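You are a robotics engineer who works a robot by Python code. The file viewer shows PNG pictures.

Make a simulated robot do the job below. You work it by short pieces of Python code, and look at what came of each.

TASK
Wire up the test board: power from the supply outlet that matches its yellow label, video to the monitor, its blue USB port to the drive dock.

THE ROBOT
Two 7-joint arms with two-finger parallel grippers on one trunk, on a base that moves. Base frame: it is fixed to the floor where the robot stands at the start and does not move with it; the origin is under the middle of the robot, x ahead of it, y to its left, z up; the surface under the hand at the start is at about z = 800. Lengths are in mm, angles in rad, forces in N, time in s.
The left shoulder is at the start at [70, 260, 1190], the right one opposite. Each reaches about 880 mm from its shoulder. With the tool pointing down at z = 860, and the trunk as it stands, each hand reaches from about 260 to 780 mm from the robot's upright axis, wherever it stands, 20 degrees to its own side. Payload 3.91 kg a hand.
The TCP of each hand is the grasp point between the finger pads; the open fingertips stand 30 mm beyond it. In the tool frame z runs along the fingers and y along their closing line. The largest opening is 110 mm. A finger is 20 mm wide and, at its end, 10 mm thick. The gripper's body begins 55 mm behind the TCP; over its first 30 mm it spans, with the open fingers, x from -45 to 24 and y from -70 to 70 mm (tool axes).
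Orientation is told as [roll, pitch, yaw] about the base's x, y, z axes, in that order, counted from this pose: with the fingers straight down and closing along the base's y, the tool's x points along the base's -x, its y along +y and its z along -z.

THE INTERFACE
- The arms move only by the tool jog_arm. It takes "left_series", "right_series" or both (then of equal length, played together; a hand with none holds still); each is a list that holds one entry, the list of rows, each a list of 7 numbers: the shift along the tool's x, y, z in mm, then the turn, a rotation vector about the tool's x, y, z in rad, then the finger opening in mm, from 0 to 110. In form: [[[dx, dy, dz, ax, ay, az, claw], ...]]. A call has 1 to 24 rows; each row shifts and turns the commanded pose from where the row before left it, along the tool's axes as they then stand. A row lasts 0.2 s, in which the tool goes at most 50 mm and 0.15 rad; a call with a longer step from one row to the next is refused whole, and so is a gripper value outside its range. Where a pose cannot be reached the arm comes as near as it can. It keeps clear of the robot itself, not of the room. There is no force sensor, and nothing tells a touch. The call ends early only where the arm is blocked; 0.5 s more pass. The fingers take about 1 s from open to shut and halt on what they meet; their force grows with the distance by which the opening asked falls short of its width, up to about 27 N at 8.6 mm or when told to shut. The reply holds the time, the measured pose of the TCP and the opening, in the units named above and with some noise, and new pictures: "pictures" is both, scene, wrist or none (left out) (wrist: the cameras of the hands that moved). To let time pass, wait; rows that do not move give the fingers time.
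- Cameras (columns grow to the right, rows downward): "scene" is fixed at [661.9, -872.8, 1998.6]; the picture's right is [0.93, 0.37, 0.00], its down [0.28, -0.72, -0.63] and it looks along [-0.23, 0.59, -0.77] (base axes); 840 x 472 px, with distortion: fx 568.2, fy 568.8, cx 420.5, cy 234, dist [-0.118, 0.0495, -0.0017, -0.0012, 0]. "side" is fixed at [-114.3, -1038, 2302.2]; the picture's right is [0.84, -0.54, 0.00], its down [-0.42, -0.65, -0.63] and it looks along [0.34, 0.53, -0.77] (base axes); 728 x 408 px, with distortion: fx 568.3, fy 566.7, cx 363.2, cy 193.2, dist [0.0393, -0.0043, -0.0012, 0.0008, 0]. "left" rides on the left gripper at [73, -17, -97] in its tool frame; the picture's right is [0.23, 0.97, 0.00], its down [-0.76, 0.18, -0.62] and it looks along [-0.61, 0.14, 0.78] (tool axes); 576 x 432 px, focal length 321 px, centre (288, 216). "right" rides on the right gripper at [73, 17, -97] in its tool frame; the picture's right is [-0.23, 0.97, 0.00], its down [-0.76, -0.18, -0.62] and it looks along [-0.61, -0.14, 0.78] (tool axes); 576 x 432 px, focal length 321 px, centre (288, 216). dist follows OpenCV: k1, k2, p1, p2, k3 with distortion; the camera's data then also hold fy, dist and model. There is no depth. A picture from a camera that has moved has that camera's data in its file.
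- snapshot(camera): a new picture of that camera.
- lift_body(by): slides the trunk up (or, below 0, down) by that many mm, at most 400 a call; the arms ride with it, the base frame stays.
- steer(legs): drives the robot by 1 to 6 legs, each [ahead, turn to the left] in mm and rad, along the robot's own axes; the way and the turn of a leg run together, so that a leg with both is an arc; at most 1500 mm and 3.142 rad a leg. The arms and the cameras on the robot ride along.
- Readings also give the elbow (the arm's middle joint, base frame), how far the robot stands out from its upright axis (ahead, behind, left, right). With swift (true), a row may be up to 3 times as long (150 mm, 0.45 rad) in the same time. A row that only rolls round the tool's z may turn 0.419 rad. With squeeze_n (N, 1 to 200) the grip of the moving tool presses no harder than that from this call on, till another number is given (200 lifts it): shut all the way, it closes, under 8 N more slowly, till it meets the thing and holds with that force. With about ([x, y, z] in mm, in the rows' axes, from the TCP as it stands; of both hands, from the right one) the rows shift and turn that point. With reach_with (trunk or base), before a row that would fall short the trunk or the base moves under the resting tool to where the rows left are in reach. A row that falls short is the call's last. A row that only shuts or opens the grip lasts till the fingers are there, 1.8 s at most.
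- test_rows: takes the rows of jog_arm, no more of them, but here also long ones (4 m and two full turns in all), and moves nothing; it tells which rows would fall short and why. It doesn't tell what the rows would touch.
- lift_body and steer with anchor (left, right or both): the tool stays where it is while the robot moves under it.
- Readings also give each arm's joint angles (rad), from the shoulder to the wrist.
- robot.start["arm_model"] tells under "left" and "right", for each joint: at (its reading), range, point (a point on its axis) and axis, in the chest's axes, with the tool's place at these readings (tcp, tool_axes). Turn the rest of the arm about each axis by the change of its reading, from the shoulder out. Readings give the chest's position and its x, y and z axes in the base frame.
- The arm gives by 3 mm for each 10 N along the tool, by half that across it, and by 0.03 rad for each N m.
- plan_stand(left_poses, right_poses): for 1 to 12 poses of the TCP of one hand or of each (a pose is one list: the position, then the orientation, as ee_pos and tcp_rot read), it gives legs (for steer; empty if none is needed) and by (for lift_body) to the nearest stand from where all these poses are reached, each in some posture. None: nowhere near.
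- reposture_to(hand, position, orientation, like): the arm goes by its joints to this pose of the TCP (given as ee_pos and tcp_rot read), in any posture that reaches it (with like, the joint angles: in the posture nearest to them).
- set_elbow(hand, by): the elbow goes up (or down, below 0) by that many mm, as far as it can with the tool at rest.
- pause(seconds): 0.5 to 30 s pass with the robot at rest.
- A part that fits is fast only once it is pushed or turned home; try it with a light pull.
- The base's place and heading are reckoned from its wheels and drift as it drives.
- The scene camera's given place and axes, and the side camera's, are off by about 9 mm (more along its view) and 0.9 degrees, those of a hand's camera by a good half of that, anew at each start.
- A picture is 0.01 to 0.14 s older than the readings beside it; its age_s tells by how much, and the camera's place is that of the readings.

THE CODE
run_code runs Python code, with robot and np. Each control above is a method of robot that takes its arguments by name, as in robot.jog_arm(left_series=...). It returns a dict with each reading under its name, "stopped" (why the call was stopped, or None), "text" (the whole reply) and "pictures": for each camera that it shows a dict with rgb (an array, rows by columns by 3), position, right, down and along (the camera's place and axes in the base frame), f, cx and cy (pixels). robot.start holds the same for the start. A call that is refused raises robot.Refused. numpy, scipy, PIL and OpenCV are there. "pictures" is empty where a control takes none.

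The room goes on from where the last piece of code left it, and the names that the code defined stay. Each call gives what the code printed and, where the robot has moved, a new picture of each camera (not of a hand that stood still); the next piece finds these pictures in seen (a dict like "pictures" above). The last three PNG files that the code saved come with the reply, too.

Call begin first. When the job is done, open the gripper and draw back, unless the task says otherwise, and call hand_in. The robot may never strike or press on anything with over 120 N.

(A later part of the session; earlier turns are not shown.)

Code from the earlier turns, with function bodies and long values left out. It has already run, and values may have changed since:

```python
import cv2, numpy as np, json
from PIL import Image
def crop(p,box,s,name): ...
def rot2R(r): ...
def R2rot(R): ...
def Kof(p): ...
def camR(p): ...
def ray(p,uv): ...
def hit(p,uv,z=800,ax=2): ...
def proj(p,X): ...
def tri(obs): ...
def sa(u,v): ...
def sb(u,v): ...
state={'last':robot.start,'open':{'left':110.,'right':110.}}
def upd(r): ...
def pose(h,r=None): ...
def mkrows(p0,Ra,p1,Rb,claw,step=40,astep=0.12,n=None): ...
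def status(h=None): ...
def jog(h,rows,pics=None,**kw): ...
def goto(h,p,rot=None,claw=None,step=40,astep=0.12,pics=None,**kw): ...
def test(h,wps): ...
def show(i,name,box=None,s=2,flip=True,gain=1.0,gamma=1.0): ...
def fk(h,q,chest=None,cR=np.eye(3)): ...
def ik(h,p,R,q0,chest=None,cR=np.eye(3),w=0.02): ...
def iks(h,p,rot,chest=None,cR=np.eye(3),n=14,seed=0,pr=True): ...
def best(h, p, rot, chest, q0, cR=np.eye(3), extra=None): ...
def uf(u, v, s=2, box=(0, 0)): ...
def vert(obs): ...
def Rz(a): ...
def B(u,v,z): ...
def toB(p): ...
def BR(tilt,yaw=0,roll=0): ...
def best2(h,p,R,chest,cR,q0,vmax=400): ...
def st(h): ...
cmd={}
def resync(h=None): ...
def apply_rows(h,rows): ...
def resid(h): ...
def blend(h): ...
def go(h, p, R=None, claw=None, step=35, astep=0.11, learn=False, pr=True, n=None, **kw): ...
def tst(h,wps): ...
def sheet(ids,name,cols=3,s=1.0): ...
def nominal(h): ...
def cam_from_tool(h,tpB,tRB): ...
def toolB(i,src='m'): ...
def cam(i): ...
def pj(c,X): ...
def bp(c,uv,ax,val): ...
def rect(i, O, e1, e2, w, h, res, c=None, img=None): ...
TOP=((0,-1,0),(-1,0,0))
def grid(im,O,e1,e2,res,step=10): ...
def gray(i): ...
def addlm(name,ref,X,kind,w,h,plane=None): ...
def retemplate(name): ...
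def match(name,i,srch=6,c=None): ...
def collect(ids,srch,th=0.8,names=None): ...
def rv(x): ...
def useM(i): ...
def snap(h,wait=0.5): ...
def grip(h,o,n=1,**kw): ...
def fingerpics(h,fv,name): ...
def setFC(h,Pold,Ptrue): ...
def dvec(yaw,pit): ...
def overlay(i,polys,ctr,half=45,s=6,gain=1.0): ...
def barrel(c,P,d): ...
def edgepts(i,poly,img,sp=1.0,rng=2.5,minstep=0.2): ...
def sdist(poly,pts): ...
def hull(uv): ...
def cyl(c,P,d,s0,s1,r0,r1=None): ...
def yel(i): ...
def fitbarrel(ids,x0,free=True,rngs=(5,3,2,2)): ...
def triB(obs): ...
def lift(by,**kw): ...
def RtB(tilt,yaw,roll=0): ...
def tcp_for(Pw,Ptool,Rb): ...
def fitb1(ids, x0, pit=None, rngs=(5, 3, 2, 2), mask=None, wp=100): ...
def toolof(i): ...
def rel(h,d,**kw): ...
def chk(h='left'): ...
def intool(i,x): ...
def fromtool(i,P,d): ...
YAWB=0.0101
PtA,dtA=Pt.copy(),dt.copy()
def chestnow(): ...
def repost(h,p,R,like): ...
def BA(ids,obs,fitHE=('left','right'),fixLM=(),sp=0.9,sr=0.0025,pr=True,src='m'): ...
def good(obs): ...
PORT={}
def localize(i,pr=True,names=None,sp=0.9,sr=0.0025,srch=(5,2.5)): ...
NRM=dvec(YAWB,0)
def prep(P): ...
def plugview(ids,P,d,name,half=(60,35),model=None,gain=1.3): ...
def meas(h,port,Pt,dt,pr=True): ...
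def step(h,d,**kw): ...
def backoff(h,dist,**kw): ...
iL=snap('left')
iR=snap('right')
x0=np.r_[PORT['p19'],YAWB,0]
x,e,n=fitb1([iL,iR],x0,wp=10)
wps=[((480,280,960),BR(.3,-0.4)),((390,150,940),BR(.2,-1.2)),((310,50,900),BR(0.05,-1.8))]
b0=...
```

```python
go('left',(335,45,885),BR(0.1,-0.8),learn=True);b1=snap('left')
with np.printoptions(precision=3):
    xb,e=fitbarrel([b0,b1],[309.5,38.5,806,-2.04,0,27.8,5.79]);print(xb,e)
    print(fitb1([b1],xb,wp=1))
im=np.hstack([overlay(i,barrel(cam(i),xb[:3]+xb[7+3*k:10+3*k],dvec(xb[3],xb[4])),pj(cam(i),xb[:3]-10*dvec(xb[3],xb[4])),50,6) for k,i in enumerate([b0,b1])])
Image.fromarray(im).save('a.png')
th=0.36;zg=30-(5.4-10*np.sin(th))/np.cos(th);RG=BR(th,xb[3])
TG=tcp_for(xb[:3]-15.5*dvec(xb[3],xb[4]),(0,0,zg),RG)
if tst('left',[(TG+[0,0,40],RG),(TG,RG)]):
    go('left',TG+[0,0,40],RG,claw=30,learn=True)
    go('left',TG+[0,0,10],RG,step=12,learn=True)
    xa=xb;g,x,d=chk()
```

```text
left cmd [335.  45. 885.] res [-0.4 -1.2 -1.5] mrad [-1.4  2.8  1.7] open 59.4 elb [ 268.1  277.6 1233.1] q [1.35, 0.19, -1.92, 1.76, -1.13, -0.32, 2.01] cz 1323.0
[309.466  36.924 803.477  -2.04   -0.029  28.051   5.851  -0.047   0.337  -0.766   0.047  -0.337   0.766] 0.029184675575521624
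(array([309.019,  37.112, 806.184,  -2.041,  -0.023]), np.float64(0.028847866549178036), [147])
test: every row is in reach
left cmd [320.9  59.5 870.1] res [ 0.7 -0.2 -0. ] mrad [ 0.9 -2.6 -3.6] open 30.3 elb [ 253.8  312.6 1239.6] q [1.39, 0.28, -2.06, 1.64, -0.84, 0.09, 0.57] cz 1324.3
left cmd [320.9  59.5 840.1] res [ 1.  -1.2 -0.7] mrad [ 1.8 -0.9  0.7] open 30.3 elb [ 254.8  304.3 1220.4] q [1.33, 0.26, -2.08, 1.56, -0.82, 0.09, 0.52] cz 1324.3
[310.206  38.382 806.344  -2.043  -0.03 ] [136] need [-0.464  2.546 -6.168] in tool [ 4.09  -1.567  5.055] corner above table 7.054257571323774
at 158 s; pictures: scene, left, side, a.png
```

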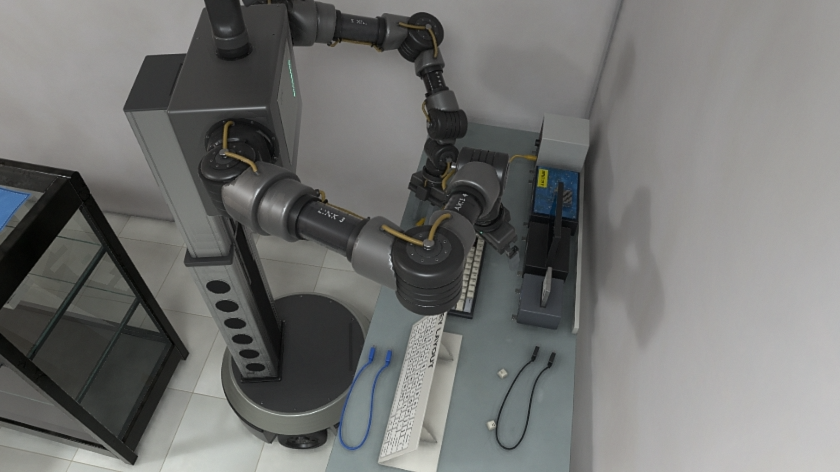

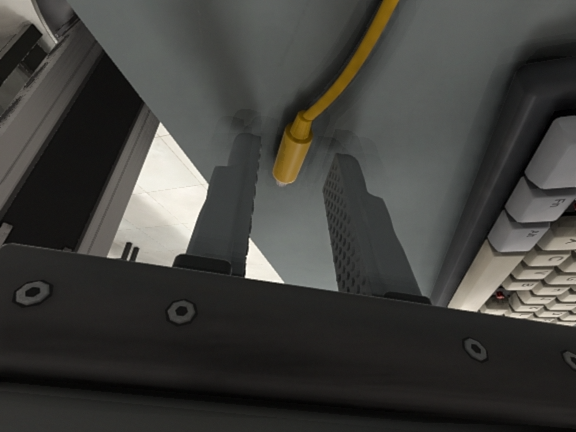

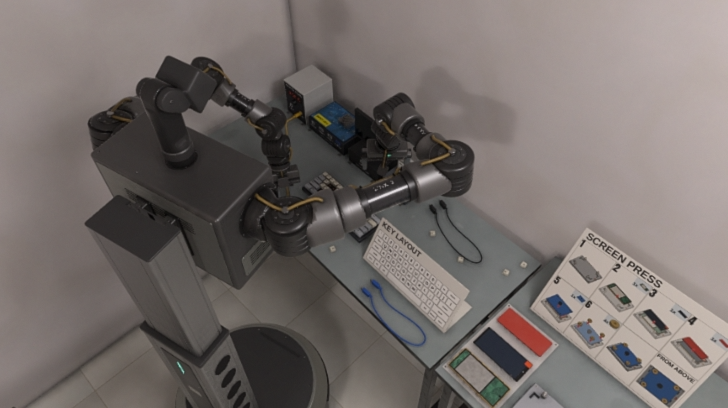

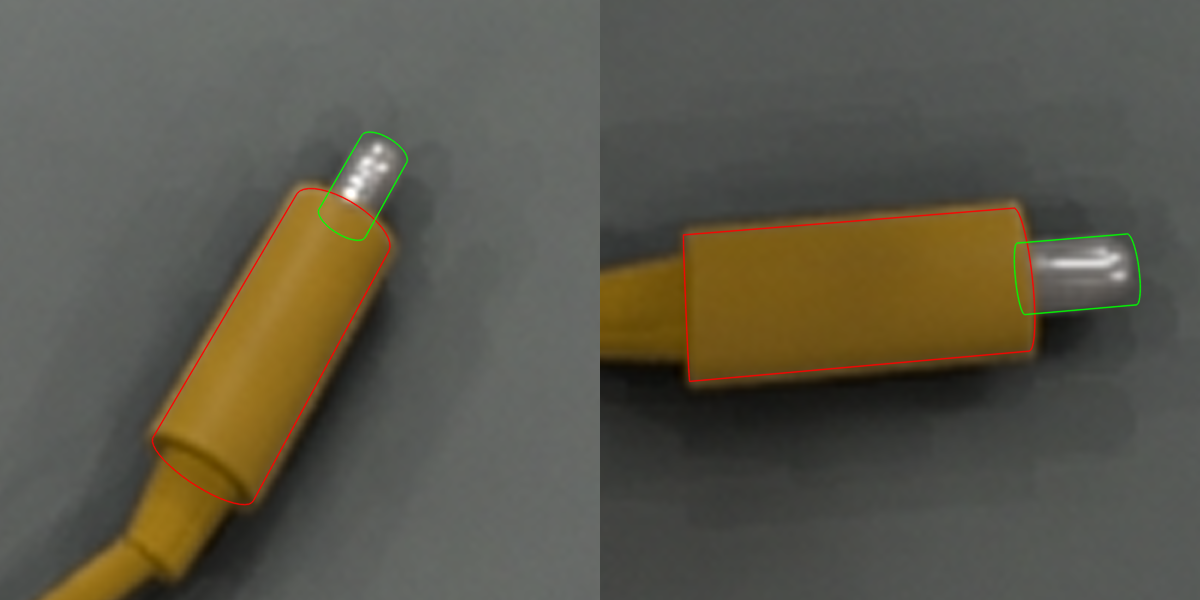

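```python
def barrel(c,P,d): return [(cyl(c,P,d,-28,0,5.9),(255,0,0)),(cyl(c,P,d,0,9.5,2.75),(0,255,0))]
rel('left',d+[0,0,0.5],step=5);g,x,d=chk()
if np.abs(d[:2]).max()>1.0 or d[2]<-0.7:
    rel('left',0.8*np.array([d[0],d[1],min(d[2],0)]),step=5);g,x,d=chk()
PtB,dtB=intool(g,x);print(PtB,dtB*100)
if abs(PtB[1])<2 and d[2]>-1.2:
    PtB[1]=0;dtB[1]=0;dtB/=np.linalg.norm(dtB)
    grip('left',0);g4=snap('left')
    rel('left',[8,15,25],step=8);g5=snap('left')
    Image.fromarray(np.hstack([overlay(i,barrel(cam(i),fromtool(i,PtB,dtB)[:3],dvec(*fromtool(i,PtB,dtB)[3:])),(300,180),60,6) for i in (g4,g5)])).save('a.png')
```

```text
left cmd [320.6  62.  834.4] res [ 0.6 -0.3 -0.7] mrad [ 1.6 -0.8 -1.3] open 30.3 elb [ 251.6  303.8 1216.9] q [1.32, 0.26, -2.09, 1.55, -0.81, 0.08, 0.51] cz 1324.3
[310.549  39.493 806.611  -2.042  -0.029] [135] need [ 0.715  0.281 -0.423] in tool [0.687 0.51  0.195] corner above table 1.2871353571399595
[-13.7   0.5  34. ] [-92.6  -0.1  37.7]
left opening 10.6
left cmd [328.6  77.  859.4] res [ 0.4 -1.1  1.4] mrad [ 1.6 -0.8  0.7] open 10.5 elb [ 248.   318.5 1238.6] q [1.37, 0.29, -2.07, 1.58, -0.84, 0.12, 0.51] cz 1324.3
at 162 s; pictures: scene, left, side, a.png
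```

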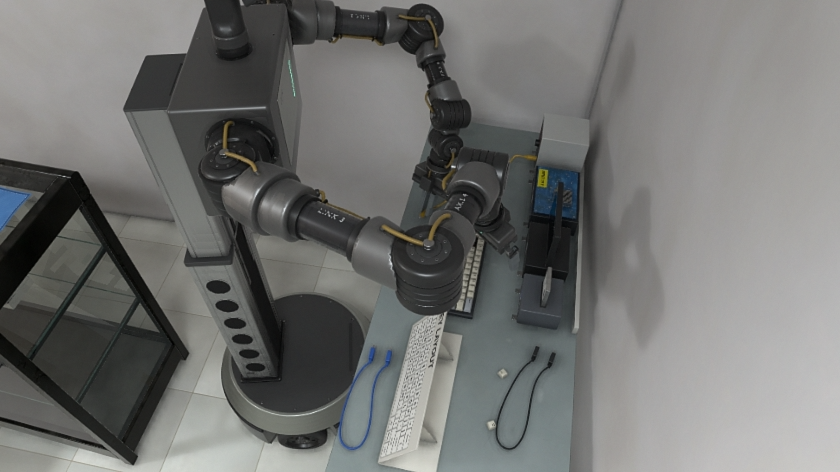

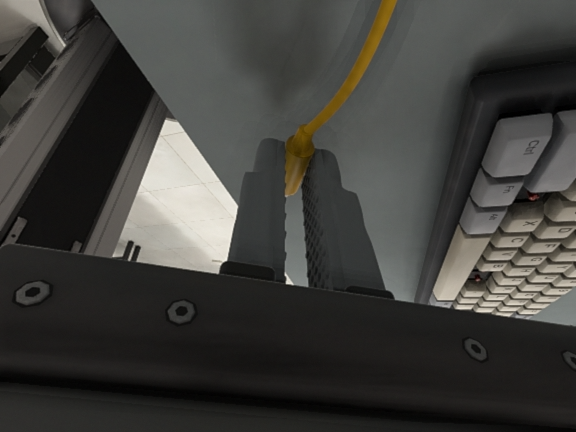

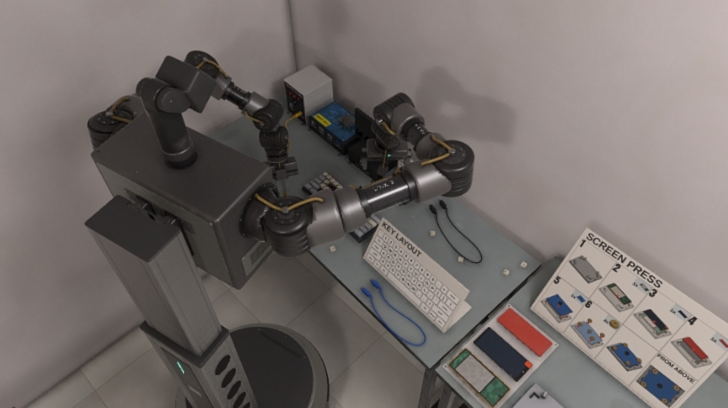

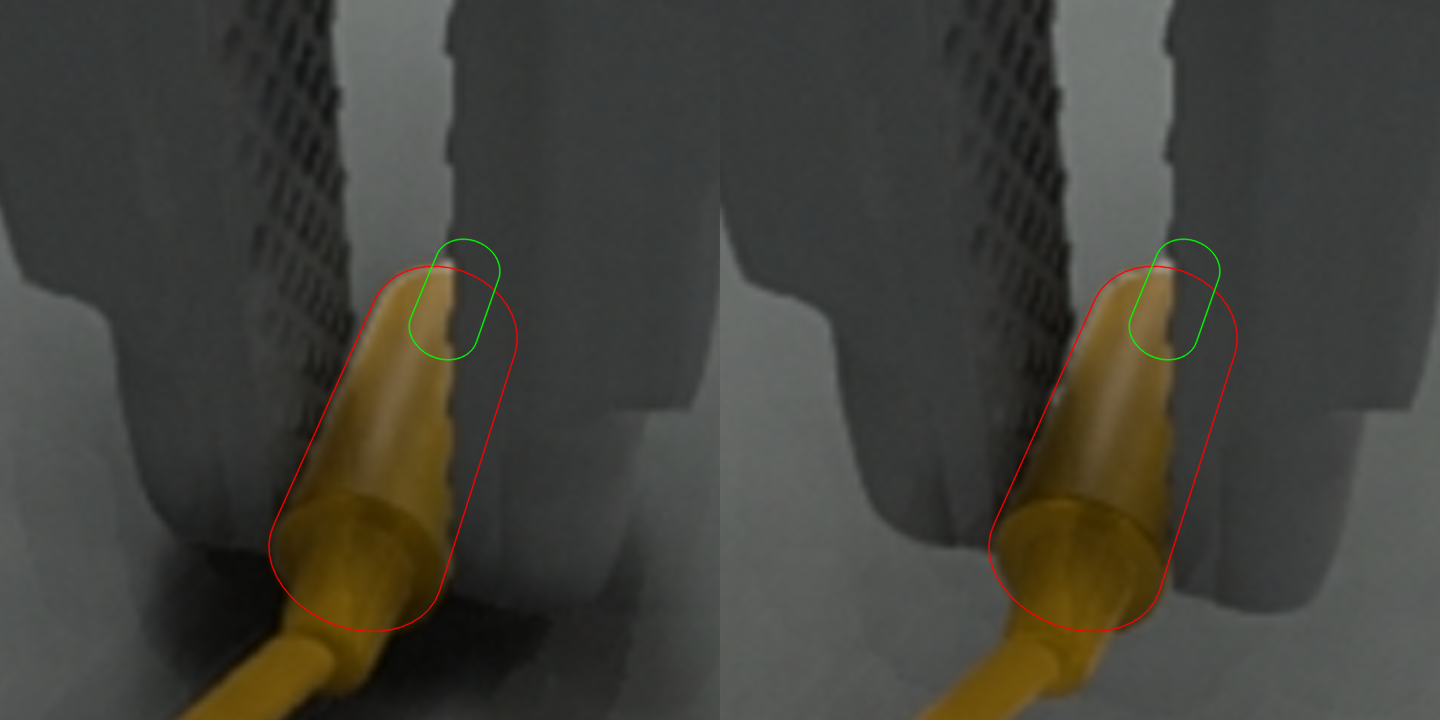

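```python
tiltB=np.arcsin(dtB[2]);RI=BR(tiltB,YAWB)
T0=tcp_for(PORT['pw']-35*NRM,PtB,RI);print(T0)
wps=[((360,120,900),BR(th,-1.5)),((430,150,905),BR(th,-0.7)),((500,220,890),BR(tiltB,-0.1)),(T0,RI)]
if tst('left',wps):
    for p,R in wps:
        go('left',p,R,step=20,astep=0.08,learn=True)
        if toB(state['last']['left_elbow'])[1]>425: print('elbow!');break
    i,e=meas('left','pw',PtB,dtB);show(i,'a.png')
```

```text
[548.6 274.1 870.7]
test: every row is in reach
left cmd [360. 120. 900.] res [ 1.1 -0.9  0.4] mrad [ 4.9  1.3 -0.3] open 10.5 elb [ 213.   372.5 1250.1] q [1.39, 0.47, -1.92, 1.67, -0.86, 0.01, 0.93] cz 1324.3
left cmd [430. 150. 905.] res [ 1.5 -0.4  1. ] mrad [ 2.   0.9 -3.6] open 10.5 elb [ 208.   370.  1230.5] q [1.31, 0.48, -1.76, 1.58, -0.89, -0.25, 1.57] cz 1324.3
left cmd [500. 220. 890.] res [0.3 1.5 1.2] mrad [2.1 2.6 2.8] open 10.5 elb [ 211.6  354.1 1214.3] q [1.25, 0.43, -1.66, 1.29, -0.9, -0.36, 1.9] cz 1324.3
left cmd [548.6 274.1 870.7] res [-1.8 -0.6 -0.9] mrad [ 0.  -0.2 -2.1] open 10.5 elb [ 234.6  322.  1202.8] q [1.23, 0.33, -1.66, 0.88, -0.83, -0.21, 1.76] cz 1324.3
 loc 71 left ['p12', 'pv', 'pu2', 't12', 'tVI', 'tU2', 'tTE', 'tBO', 'lR', 't12a'] maxerr 0.13 d [0.7 0.5 0. ] [-1.6 -0.2  2.2]
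  shoulder-port [-36.19  -0.09  -1.04] yaw 0.000 pit 0.000 nLM 10 meas-cmd [-1.73 -0.45 -0.99]
at 171 s; pictures: scene, left, side, a.png
```

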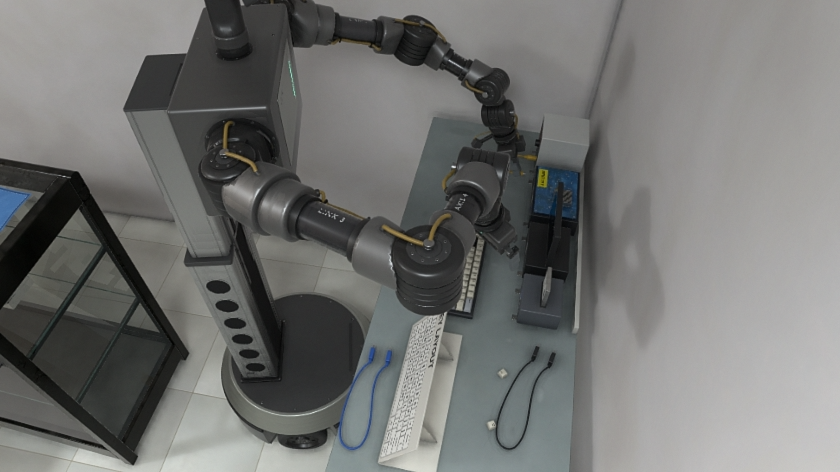

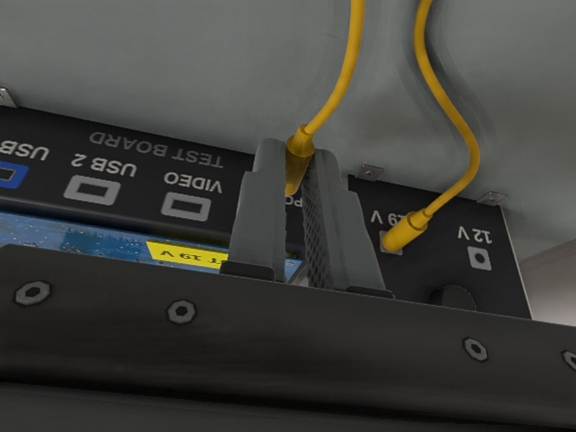

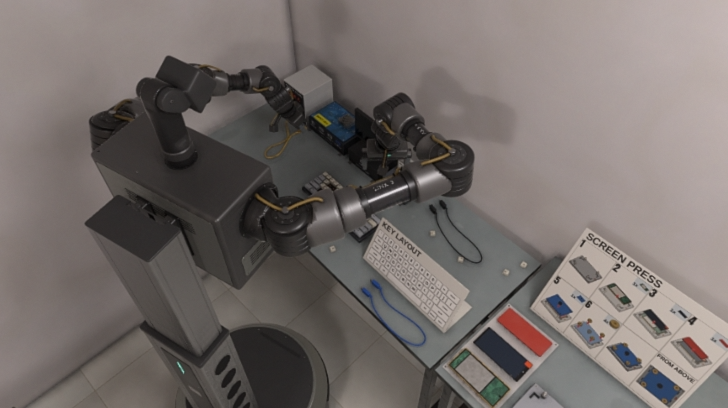

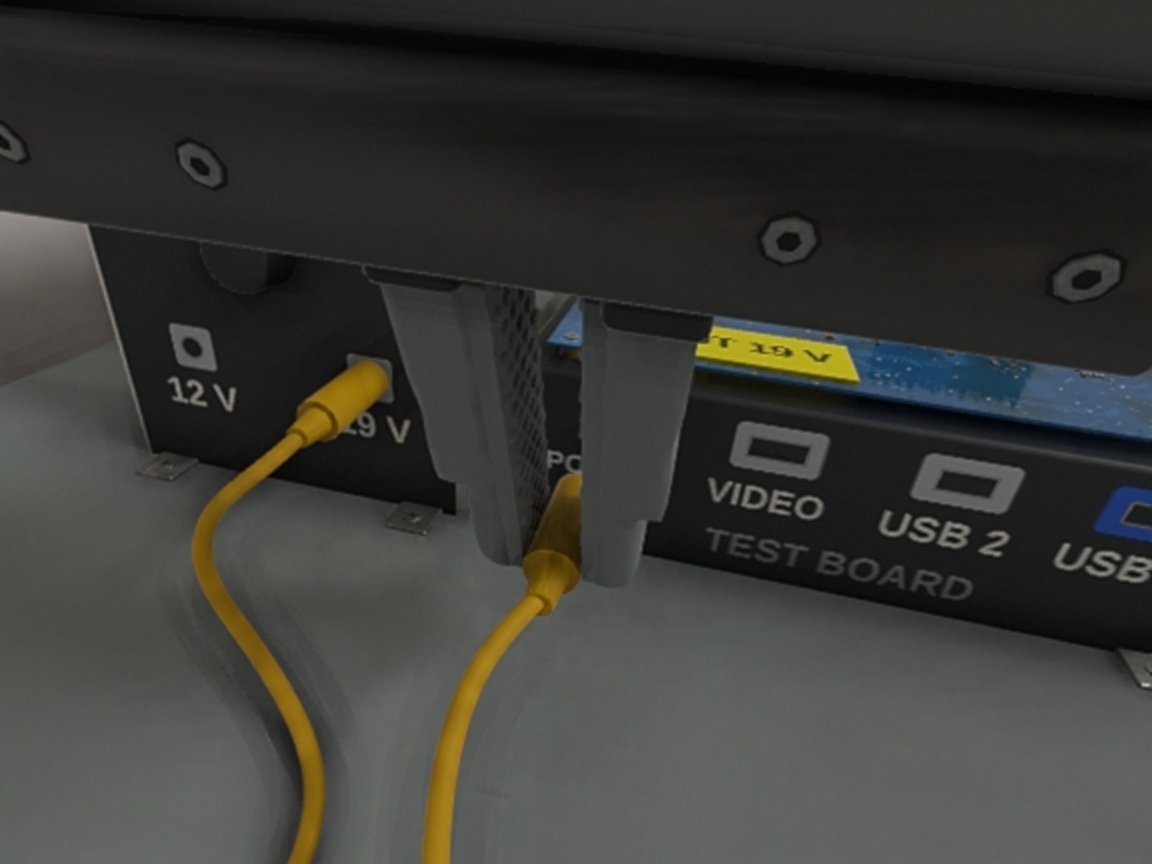

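```python
def align(h,port,Pt,dt,at,tol=0.35,nmax=6,e=None):
    if e is None: i,e=meas(h,port,Pt,dt,False)
    for k in range(nmax):
        if abs(e[0]-at)<1.2 and np.abs(e[1:]).max()<tol: break
        g=1.0 if k==0 else 0.7
        step(h,[(at-e[0])*g,-g*e[1],-g*e[2]],step=6);i,e=meas(h,port,Pt,dt,False)
    return e
def push(h,port,Pt,dt,e,n,d=2.0,maxlag=7.0,lag0=0.0):
    target=e[0]+lag0
    for k in range(n):
        step(h,[d,0,0],step=2);target+=d;i,e=meas(h,port,Pt,dt,False);print('    lag %.1f'%(target-e[0]))
        if target-e[0]>maxlag: break
    return i,e,target-e[0]
go('left',None,BR(tiltB+0.008,YAWB))
e=align('left','pw',PtB,dtB,-16,tol=1);e=align('left','pw',PtB,dtB,-11.5,e=e)
i,e,lag=push('left','pw',PtB,dtB,e,4,maxlag=4)
x=fromtool(i,PtB,dtB);plugview([i],x[:3],dvec(x[3],x[4]),'a.png')
```

```text
left cmd [548.4 274.1 870.6] res [-1.7 -0.3 -1.3] mrad [ 0.9 -0.1  1.3] open 10.5 elb [ 232.5  324.4 1201.9] q [1.23, 0.34, -1.66, 0.89, -0.83, -0.22, 1.76] cz 1324.3
  shoulder-port [-35.85   0.05  -0.96] yaw 0.001 pit 0.008 nLM 10 meas-cmd [-1.61 -0.37 -1.19]
  shoulder-port [-14.48   1.05   1.  ] yaw 0.000 pit 0.008 nLM 10 meas-cmd [ 1.4   1.56 -0.35]
  shoulder-port [-16.17  -0.22   0.71] yaw 0.000 pit 0.008 nLM 10 meas-cmd [-0.7   0.4   0.45]
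  shoulder-port [-11.27  -0.04   0.41] yaw 0.003 pit 0.009 nLM 10 meas-cmd [-0.42  0.02  0.86]
  shoulder-port [-11.9    0.14   0.05] yaw 0.000 pit 0.008 nLM 10 meas-cmd [0.28 0.2  0.84]
  shoulder-port [-10.17   0.08   0.22] yaw 0.001 pit 0.008 nLM 10 meas-cmd [-0.58  0.3   1.14]
    lag 0.3
  shoulder-port [-9.04  0.05  0.24] yaw 0.002 pit 0.006 nLM 10 meas-cmd [-0.88 -0.41  1.24]
    lag 1.1
  shoulder-port [-7.79  0.12  0.27] yaw -0.001 pit 0.004 nLM 10 meas-cmd [-1.89  0.01  1.04]
    lag 1.9
  shoulder-port [-7.34  0.1   0.3 ] yaw -0.000 pit 0.003 nLM 10 meas-cmd [-3.13  0.27  2.84]
    lag 3.4
at 182 s; pictures: scene, left, side, a.png
```

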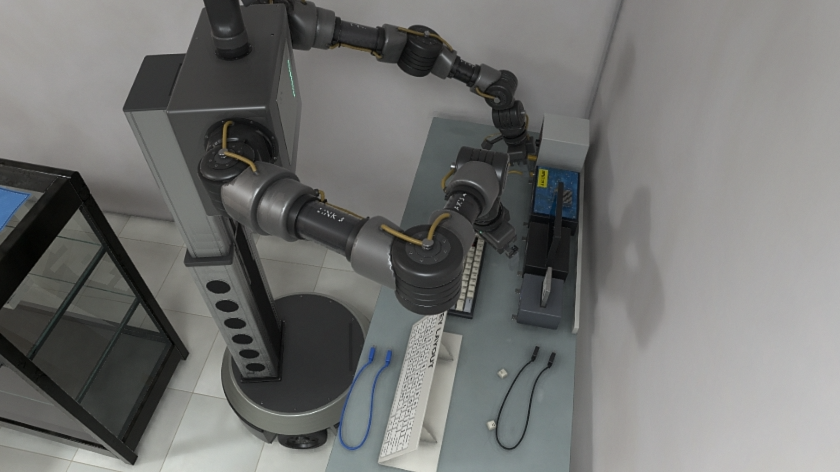

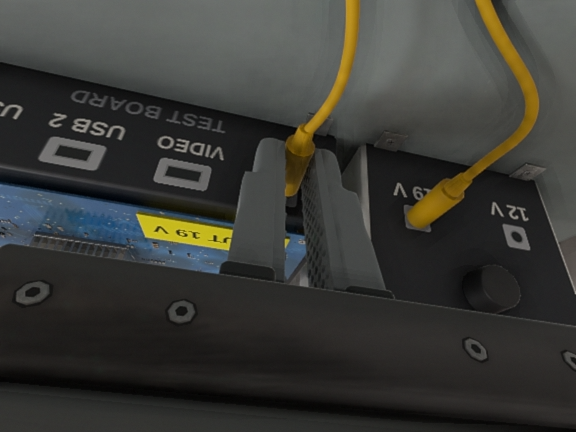

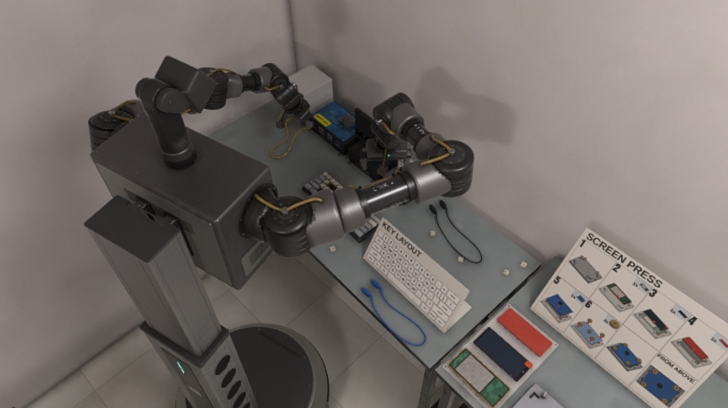

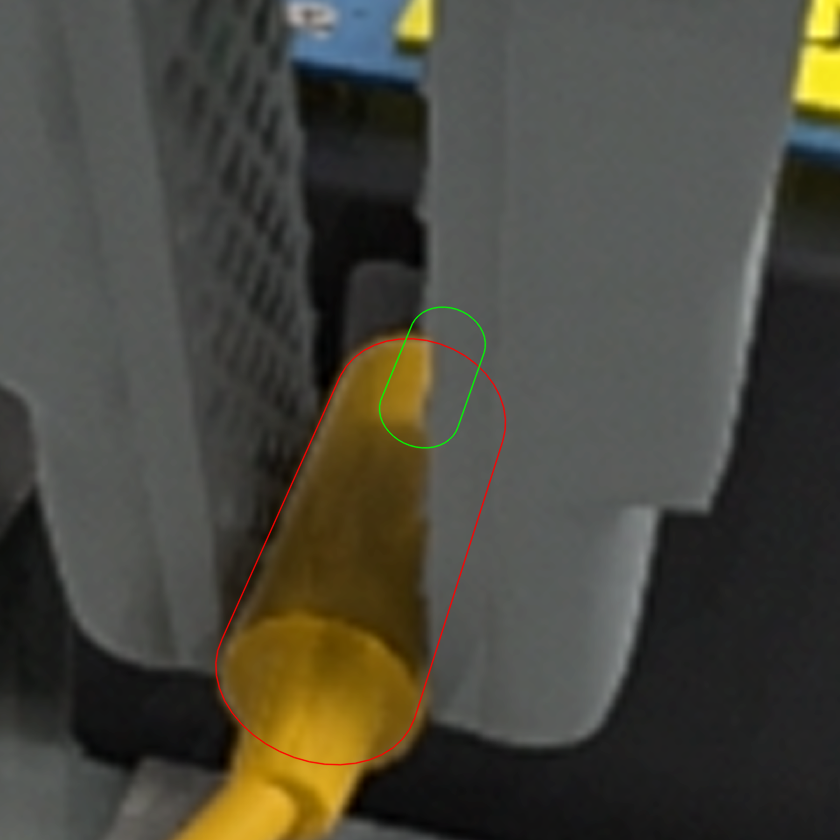

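```python
step('left',[0,0,1.0])
def pushhome(h,port,Pt,dt,e,lag,n=8,d=2.0,maxlag=8.0,home=-0.5):
    target=e[0]+lag
    for k in range(n):
        prev=e[0];step(h,[d,0,0],step=2);target+=d;i,e=meas(h,port,Pt,dt,False);print('    lag %.1f'%(target-e[0]))
        if target-e[0]>maxlag or (e[0]>home and e[0]-prev<0.3 and target-e[0]>4.5): break
    return i,e,target-e[0]
i,e,lag=pushhome('left','pw',PtB,dtB,e,lag)
x=fromtool(i,PtB,dtB);plugview([i],x[:3],dvec(x[3],x[4]),'a.png')
```

```text
shoulder-port [-6.7   0.09  0.32] yaw -0.000 pit 0.000 nLM 10 meas-cmd [-5.31 -0.23 -0.56]
    lag 4.8
  shoulder-port [-5.77  0.12  0.41] yaw -0.001 pit -0.005 nLM 10 meas-cmd [-4.53  1.22  0.64]
    lag 5.9
  shoulder-port [-2.27  0.08  0.54] yaw 0.001 pit -0.000 nLM 10 meas-cmd [-3.51  0.49  0.94]
    lag 4.4
  shoulder-port [-1.87  0.1   0.59] yaw -0.001 pit -0.005 nLM 10 meas-cmd [-4.98  0.58  1.14]
    lag 6.0
  shoulder-port [-1.81  0.1   0.6 ] yaw -0.001 pit -0.010 nLM 10 meas-cmd [-7.64  0.27  0.04]
    lag 7.9
  shoulder-port [-1.76  0.09  0.63] yaw -0.001 pit -0.015 nLM 10 meas-cmd [-9.44  0.22  0.24]
    lag 9.9
at 188 s; pictures: scene, left, side, a.png
```

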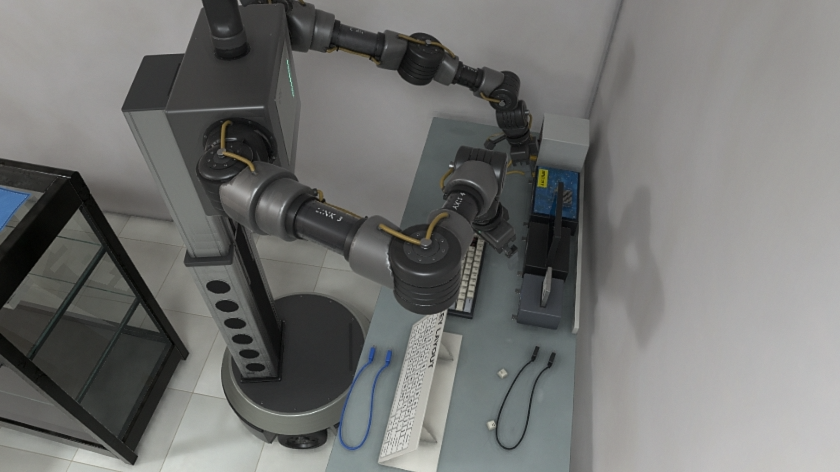

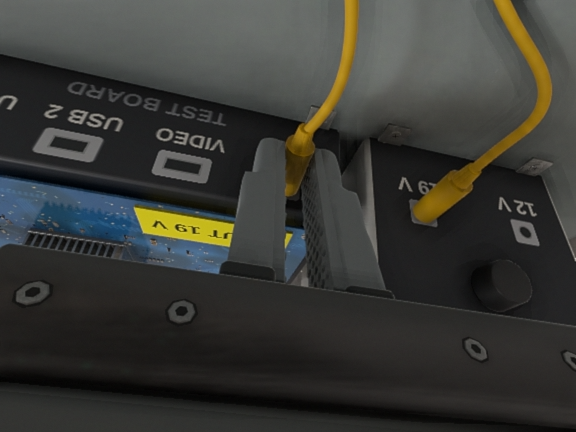

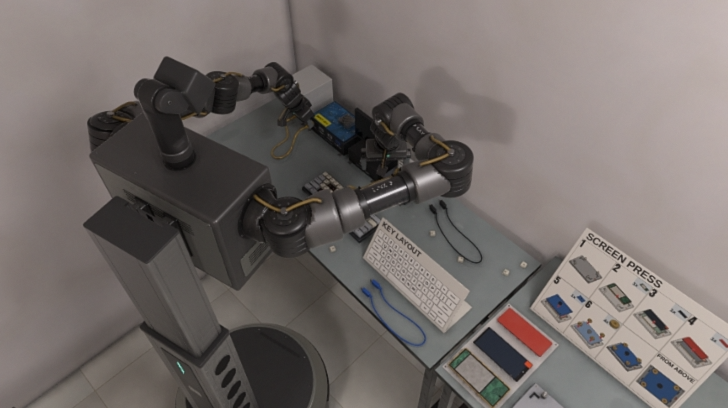

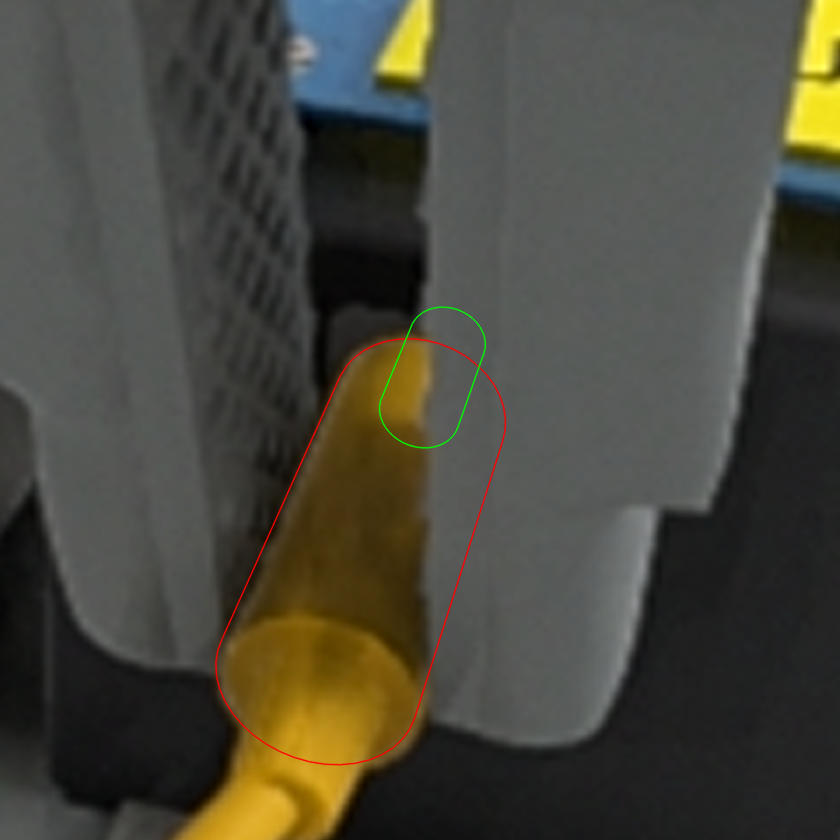

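```python
step('left',[-9.3,0,0.3],step=2);i,e=meas('left','pw',PtB,dtB,False)
step('left',[-2,0,0],step=2);i,e=meas('left','pw',PtB,dtB,False)
step('left',[1.6,0,0],step=2)
grip('left',21)
backoff('left',30)
rel('left',[-30,0,25],step=15,claw=60)
i1=snap('left');localize(i1)
p,R=(575,230,930),BR(0.12,0.7)
p,R=(545,280,945),BR(0.0,0.0)
if tst('left',[(p,R)]):
    go('left',p,R,claw=110);i2=snap('left');localize(i2)
wps=[((520,60,960),BR(.5,1.1)),((530,150,900),BR(.5,1.3))]
show(i2,'a.png')
```

```text
shoulder-port [-1.91  0.01  0.52] yaw 0.004 pit 0.007 nLM 10 meas-cmd [-0.9   0.03 -0.76]
  shoulder-port [-1.95 -0.    0.51] yaw 0.003 pit 0.011 nLM 10 meas-cmd [ 1.49  0.59 -0.16]
left opening 21.7
left cmd [570.4 273.8 898.9] res [-0.2 -2.8 -0.4] mrad [4.6 0.9 2.8] open 21.7 elb [ 247.8  307.4 1213.5] q [1.28, 0.29, -1.6, 0.81, -0.91, -0.2, 1.74] cz 1317.1
left cmd [540.4 273.8 923.9] res [-0.2 -0.4 -1.3] mrad [ 4.6 -1.1  2.8] open 59.5 elb [ 223.8  351.7 1221.4] q [1.3, 0.42, -1.56, 1.09, -0.98, -0.3, 1.85] cz 1317.1
 loc 89 left ['p12', 'pu2', 'pu3', 't12', 'tVI', 'tU2', 'tU3', 'tTE', 'tBO', 'lL', 't12a'] maxerr 0.07 d [-0.   0.1  0.5] [-2.3 -0.2  1.8]
test: every row is in reach
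left cmd [545. 280. 945.] res [0.8 0.6 1.2] mrad [ 1. -5.  0.] open 109.5 elb [ 294.6  205.9 1259.2] q [1.48, -0.04, -2.56, 0.39, -0.93, 0.82, 2.05] cz 1320.4
 loc 90 left ['pv', 'tVI', 'lL', 'lR', 'c3', 'c4'] maxerr 0.13 d [-0.7  0.8 -1. ] [0.  1.  1.8]
at 199 s; pictures: scene, right, left, side, a.png
```

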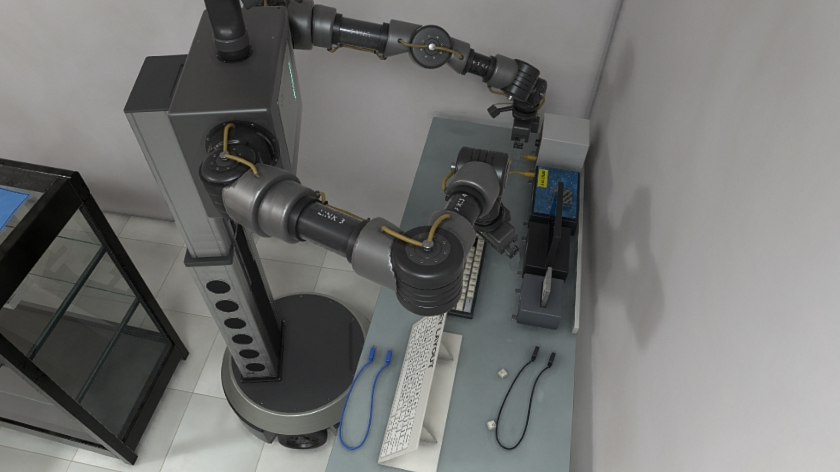

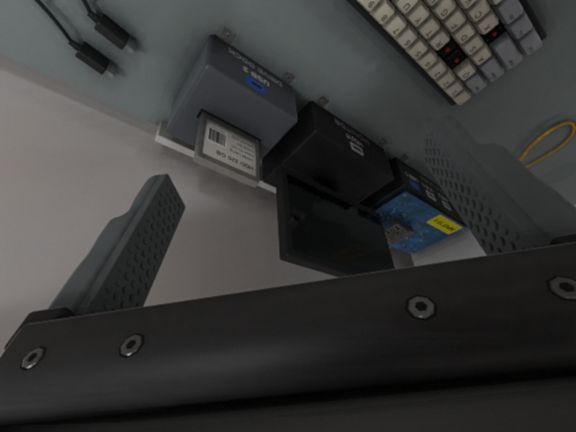

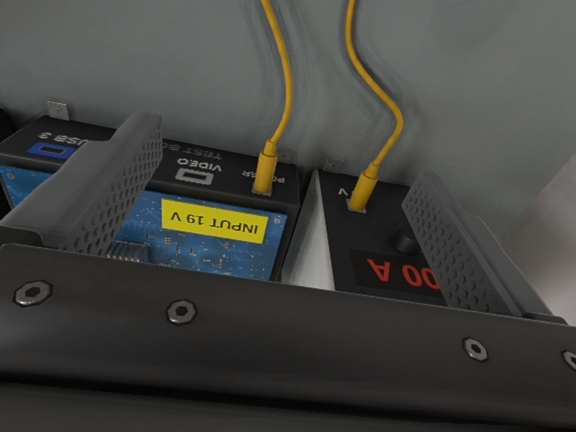

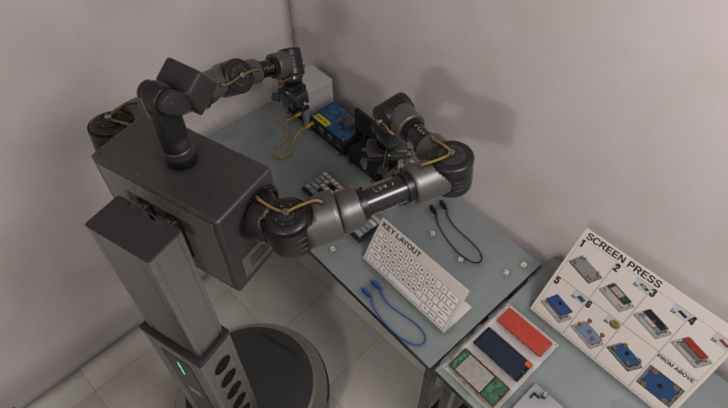

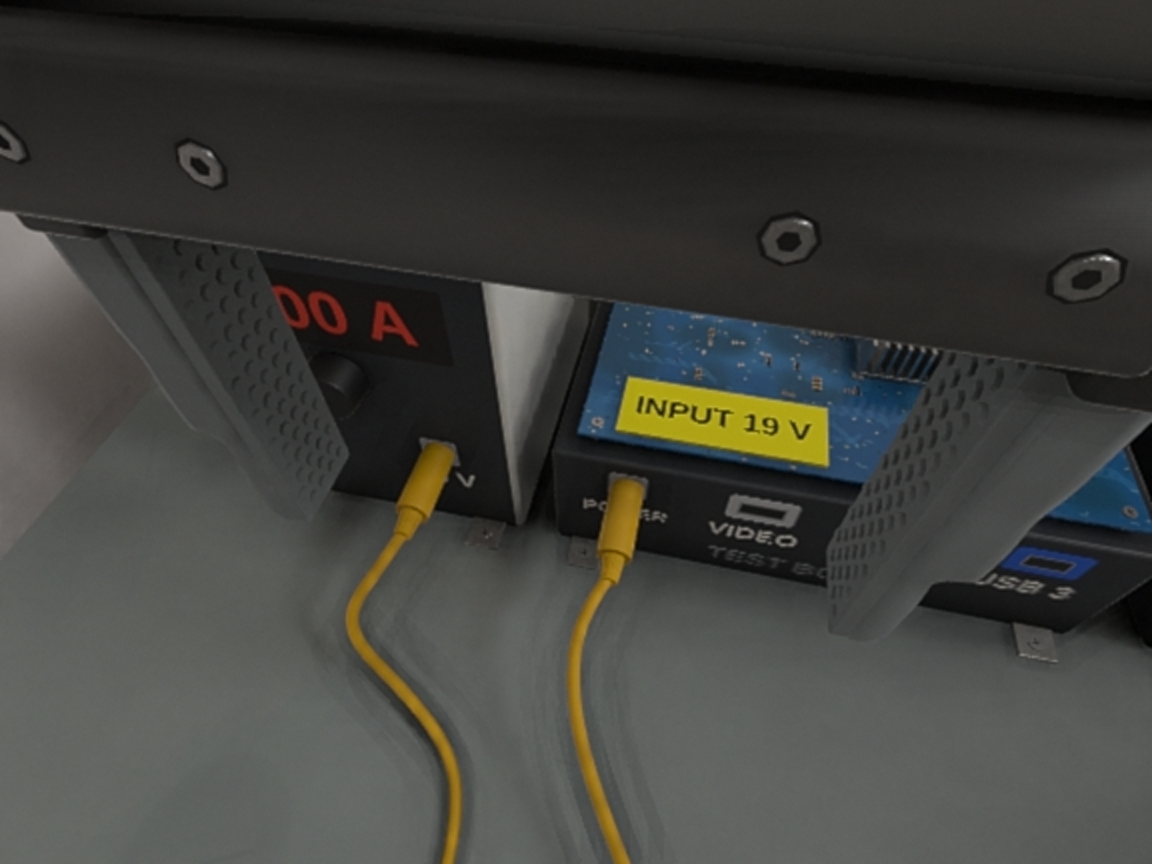

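```python
def ring(c,P,d,s,r):
    a=np.cross(d,[0,0,1.]);a/=np.linalg.norm(a);b=np.cross(d,a);t=np.linspace(0,2*np.pi,40,endpoint=False)
    return pj(c,P+d*s+r*(np.outer(np.cos(t),a)+np.outer(np.sin(t),b)))
def barrel2(c,P,d): return [(cyl(c,P,d,-28,0,5.9),(255,0,0)),(ring(c,P,d,-28,5.9),(0,255,255))]
Image.fromarray(np.vstack([np.hstack([overlay(i,barrel2(cam(i),PORT[n],NRM),pj(cam(i),PORT[n]-14*NRM),36,9,1.3) for n in ('p19','pw')]) for i in (i1,i2)])).save('a.png')
for n in ('p19','pw'):
    x,e,k=fitb1([i2],np.r_[PORT[n],YAWB,0],wp=100)
    with np.printoptions(precision=2): print(n,prep(x[:3]-PORT[n]),x[3:],e,k)
```

```text
p19 [-0.84 -0.45  1.02] [ 0. -0.] 0.07104879568771594 [98]
pw [-1.95 -0.25  1.54] [ 0.02 -0.  ] 0.07707241316904856 [102]
at 199 s; pictures: a.png
```

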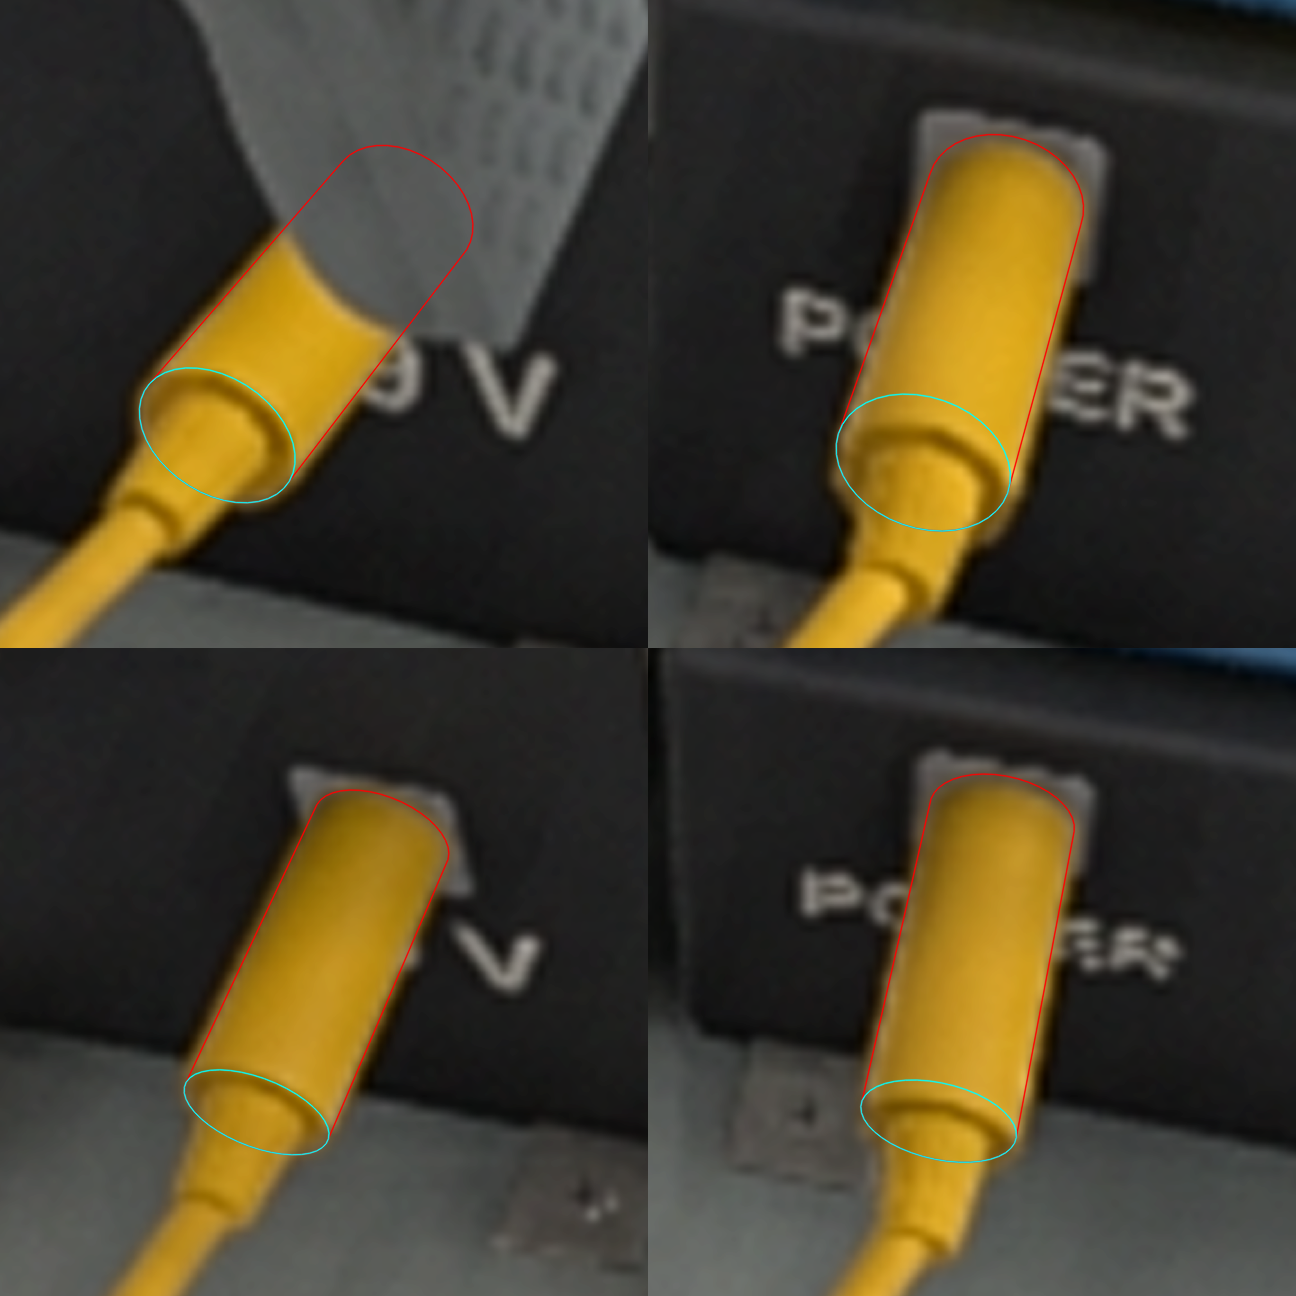

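```python
go('left',(470,290,1010),BR(0.2,-0.2))
wps=[((520,40,970),BR(.5,1.1)),((535,160,890),BR(.6,1.35))]
if tst('right',wps):
    for p,R in wps: go('right',p,R)
    iR=snap('right');localize(iR)
    Image.fromarray(np.hstack([overlay(iR,barrel2(cam(iR),PORT[n],NRM),pj(cam(iR),PORT[n]-14*NRM),36,11,1.3) for n in ('p19','pw')])).save('a.png')
    for n in ('p19','pw'):
        x,e,k=fitb1([iR,i2],np.r_[PORT[n],YAWB,0],wp=1)
        with np.printoptions(precision=3): print(n,prep(x[:3]-PORT[n]),x[3:],e,k)
```

```text
left cmd [ 470.  290. 1010.] res [ 0.9  1.5 -1.2] mrad [3.1 0.4 3.6] open 109.5 elb [ 210.2  381.2 1343.6] q [1.67, 0.51, -1.98, 1.4, -1.04, 0.06, 1.99] cz 1321.9
test: every row is in reach
right cmd [520.  40. 970.] res [ 0.1 -0.8 -0.9] mrad [-0.8 -1.6 -1. ] open 110.1 elb [ 449.4 -306.6 1253. ] q [1.39, 0.2, -1.71, 1.42, -0.89, -0.33, 1.86] cz 1325.8
right cmd [535. 160. 890.] res [ 0.6 -1.6  1.8] mrad [-1.6  2.   4.1] open 110.1 elb [ 382.2 -171.6 1197.9] q [1.26, -0.18, -1.84, 0.65, -0.61, 0.09, 1.4] cz 1318.4
 loc 91 right ['pv', 'pu2', 'pu3', 'tU2', 'tU3', 'tTE', 'tBO'] maxerr 0.09 d [ 0.1 -0.2  0.2] [ 0.5  0.1 -1. ]
p19 [-0.397 -0.173  0.411] [0.004 0.004] 0.06111722463010594 [73, 98]
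pw [-0.66  -0.163  0.132] [0.013 0.065] 0.06192761719375994 [88, 102]
at 205 s; pictures: scene, right, left, side, a.png
```

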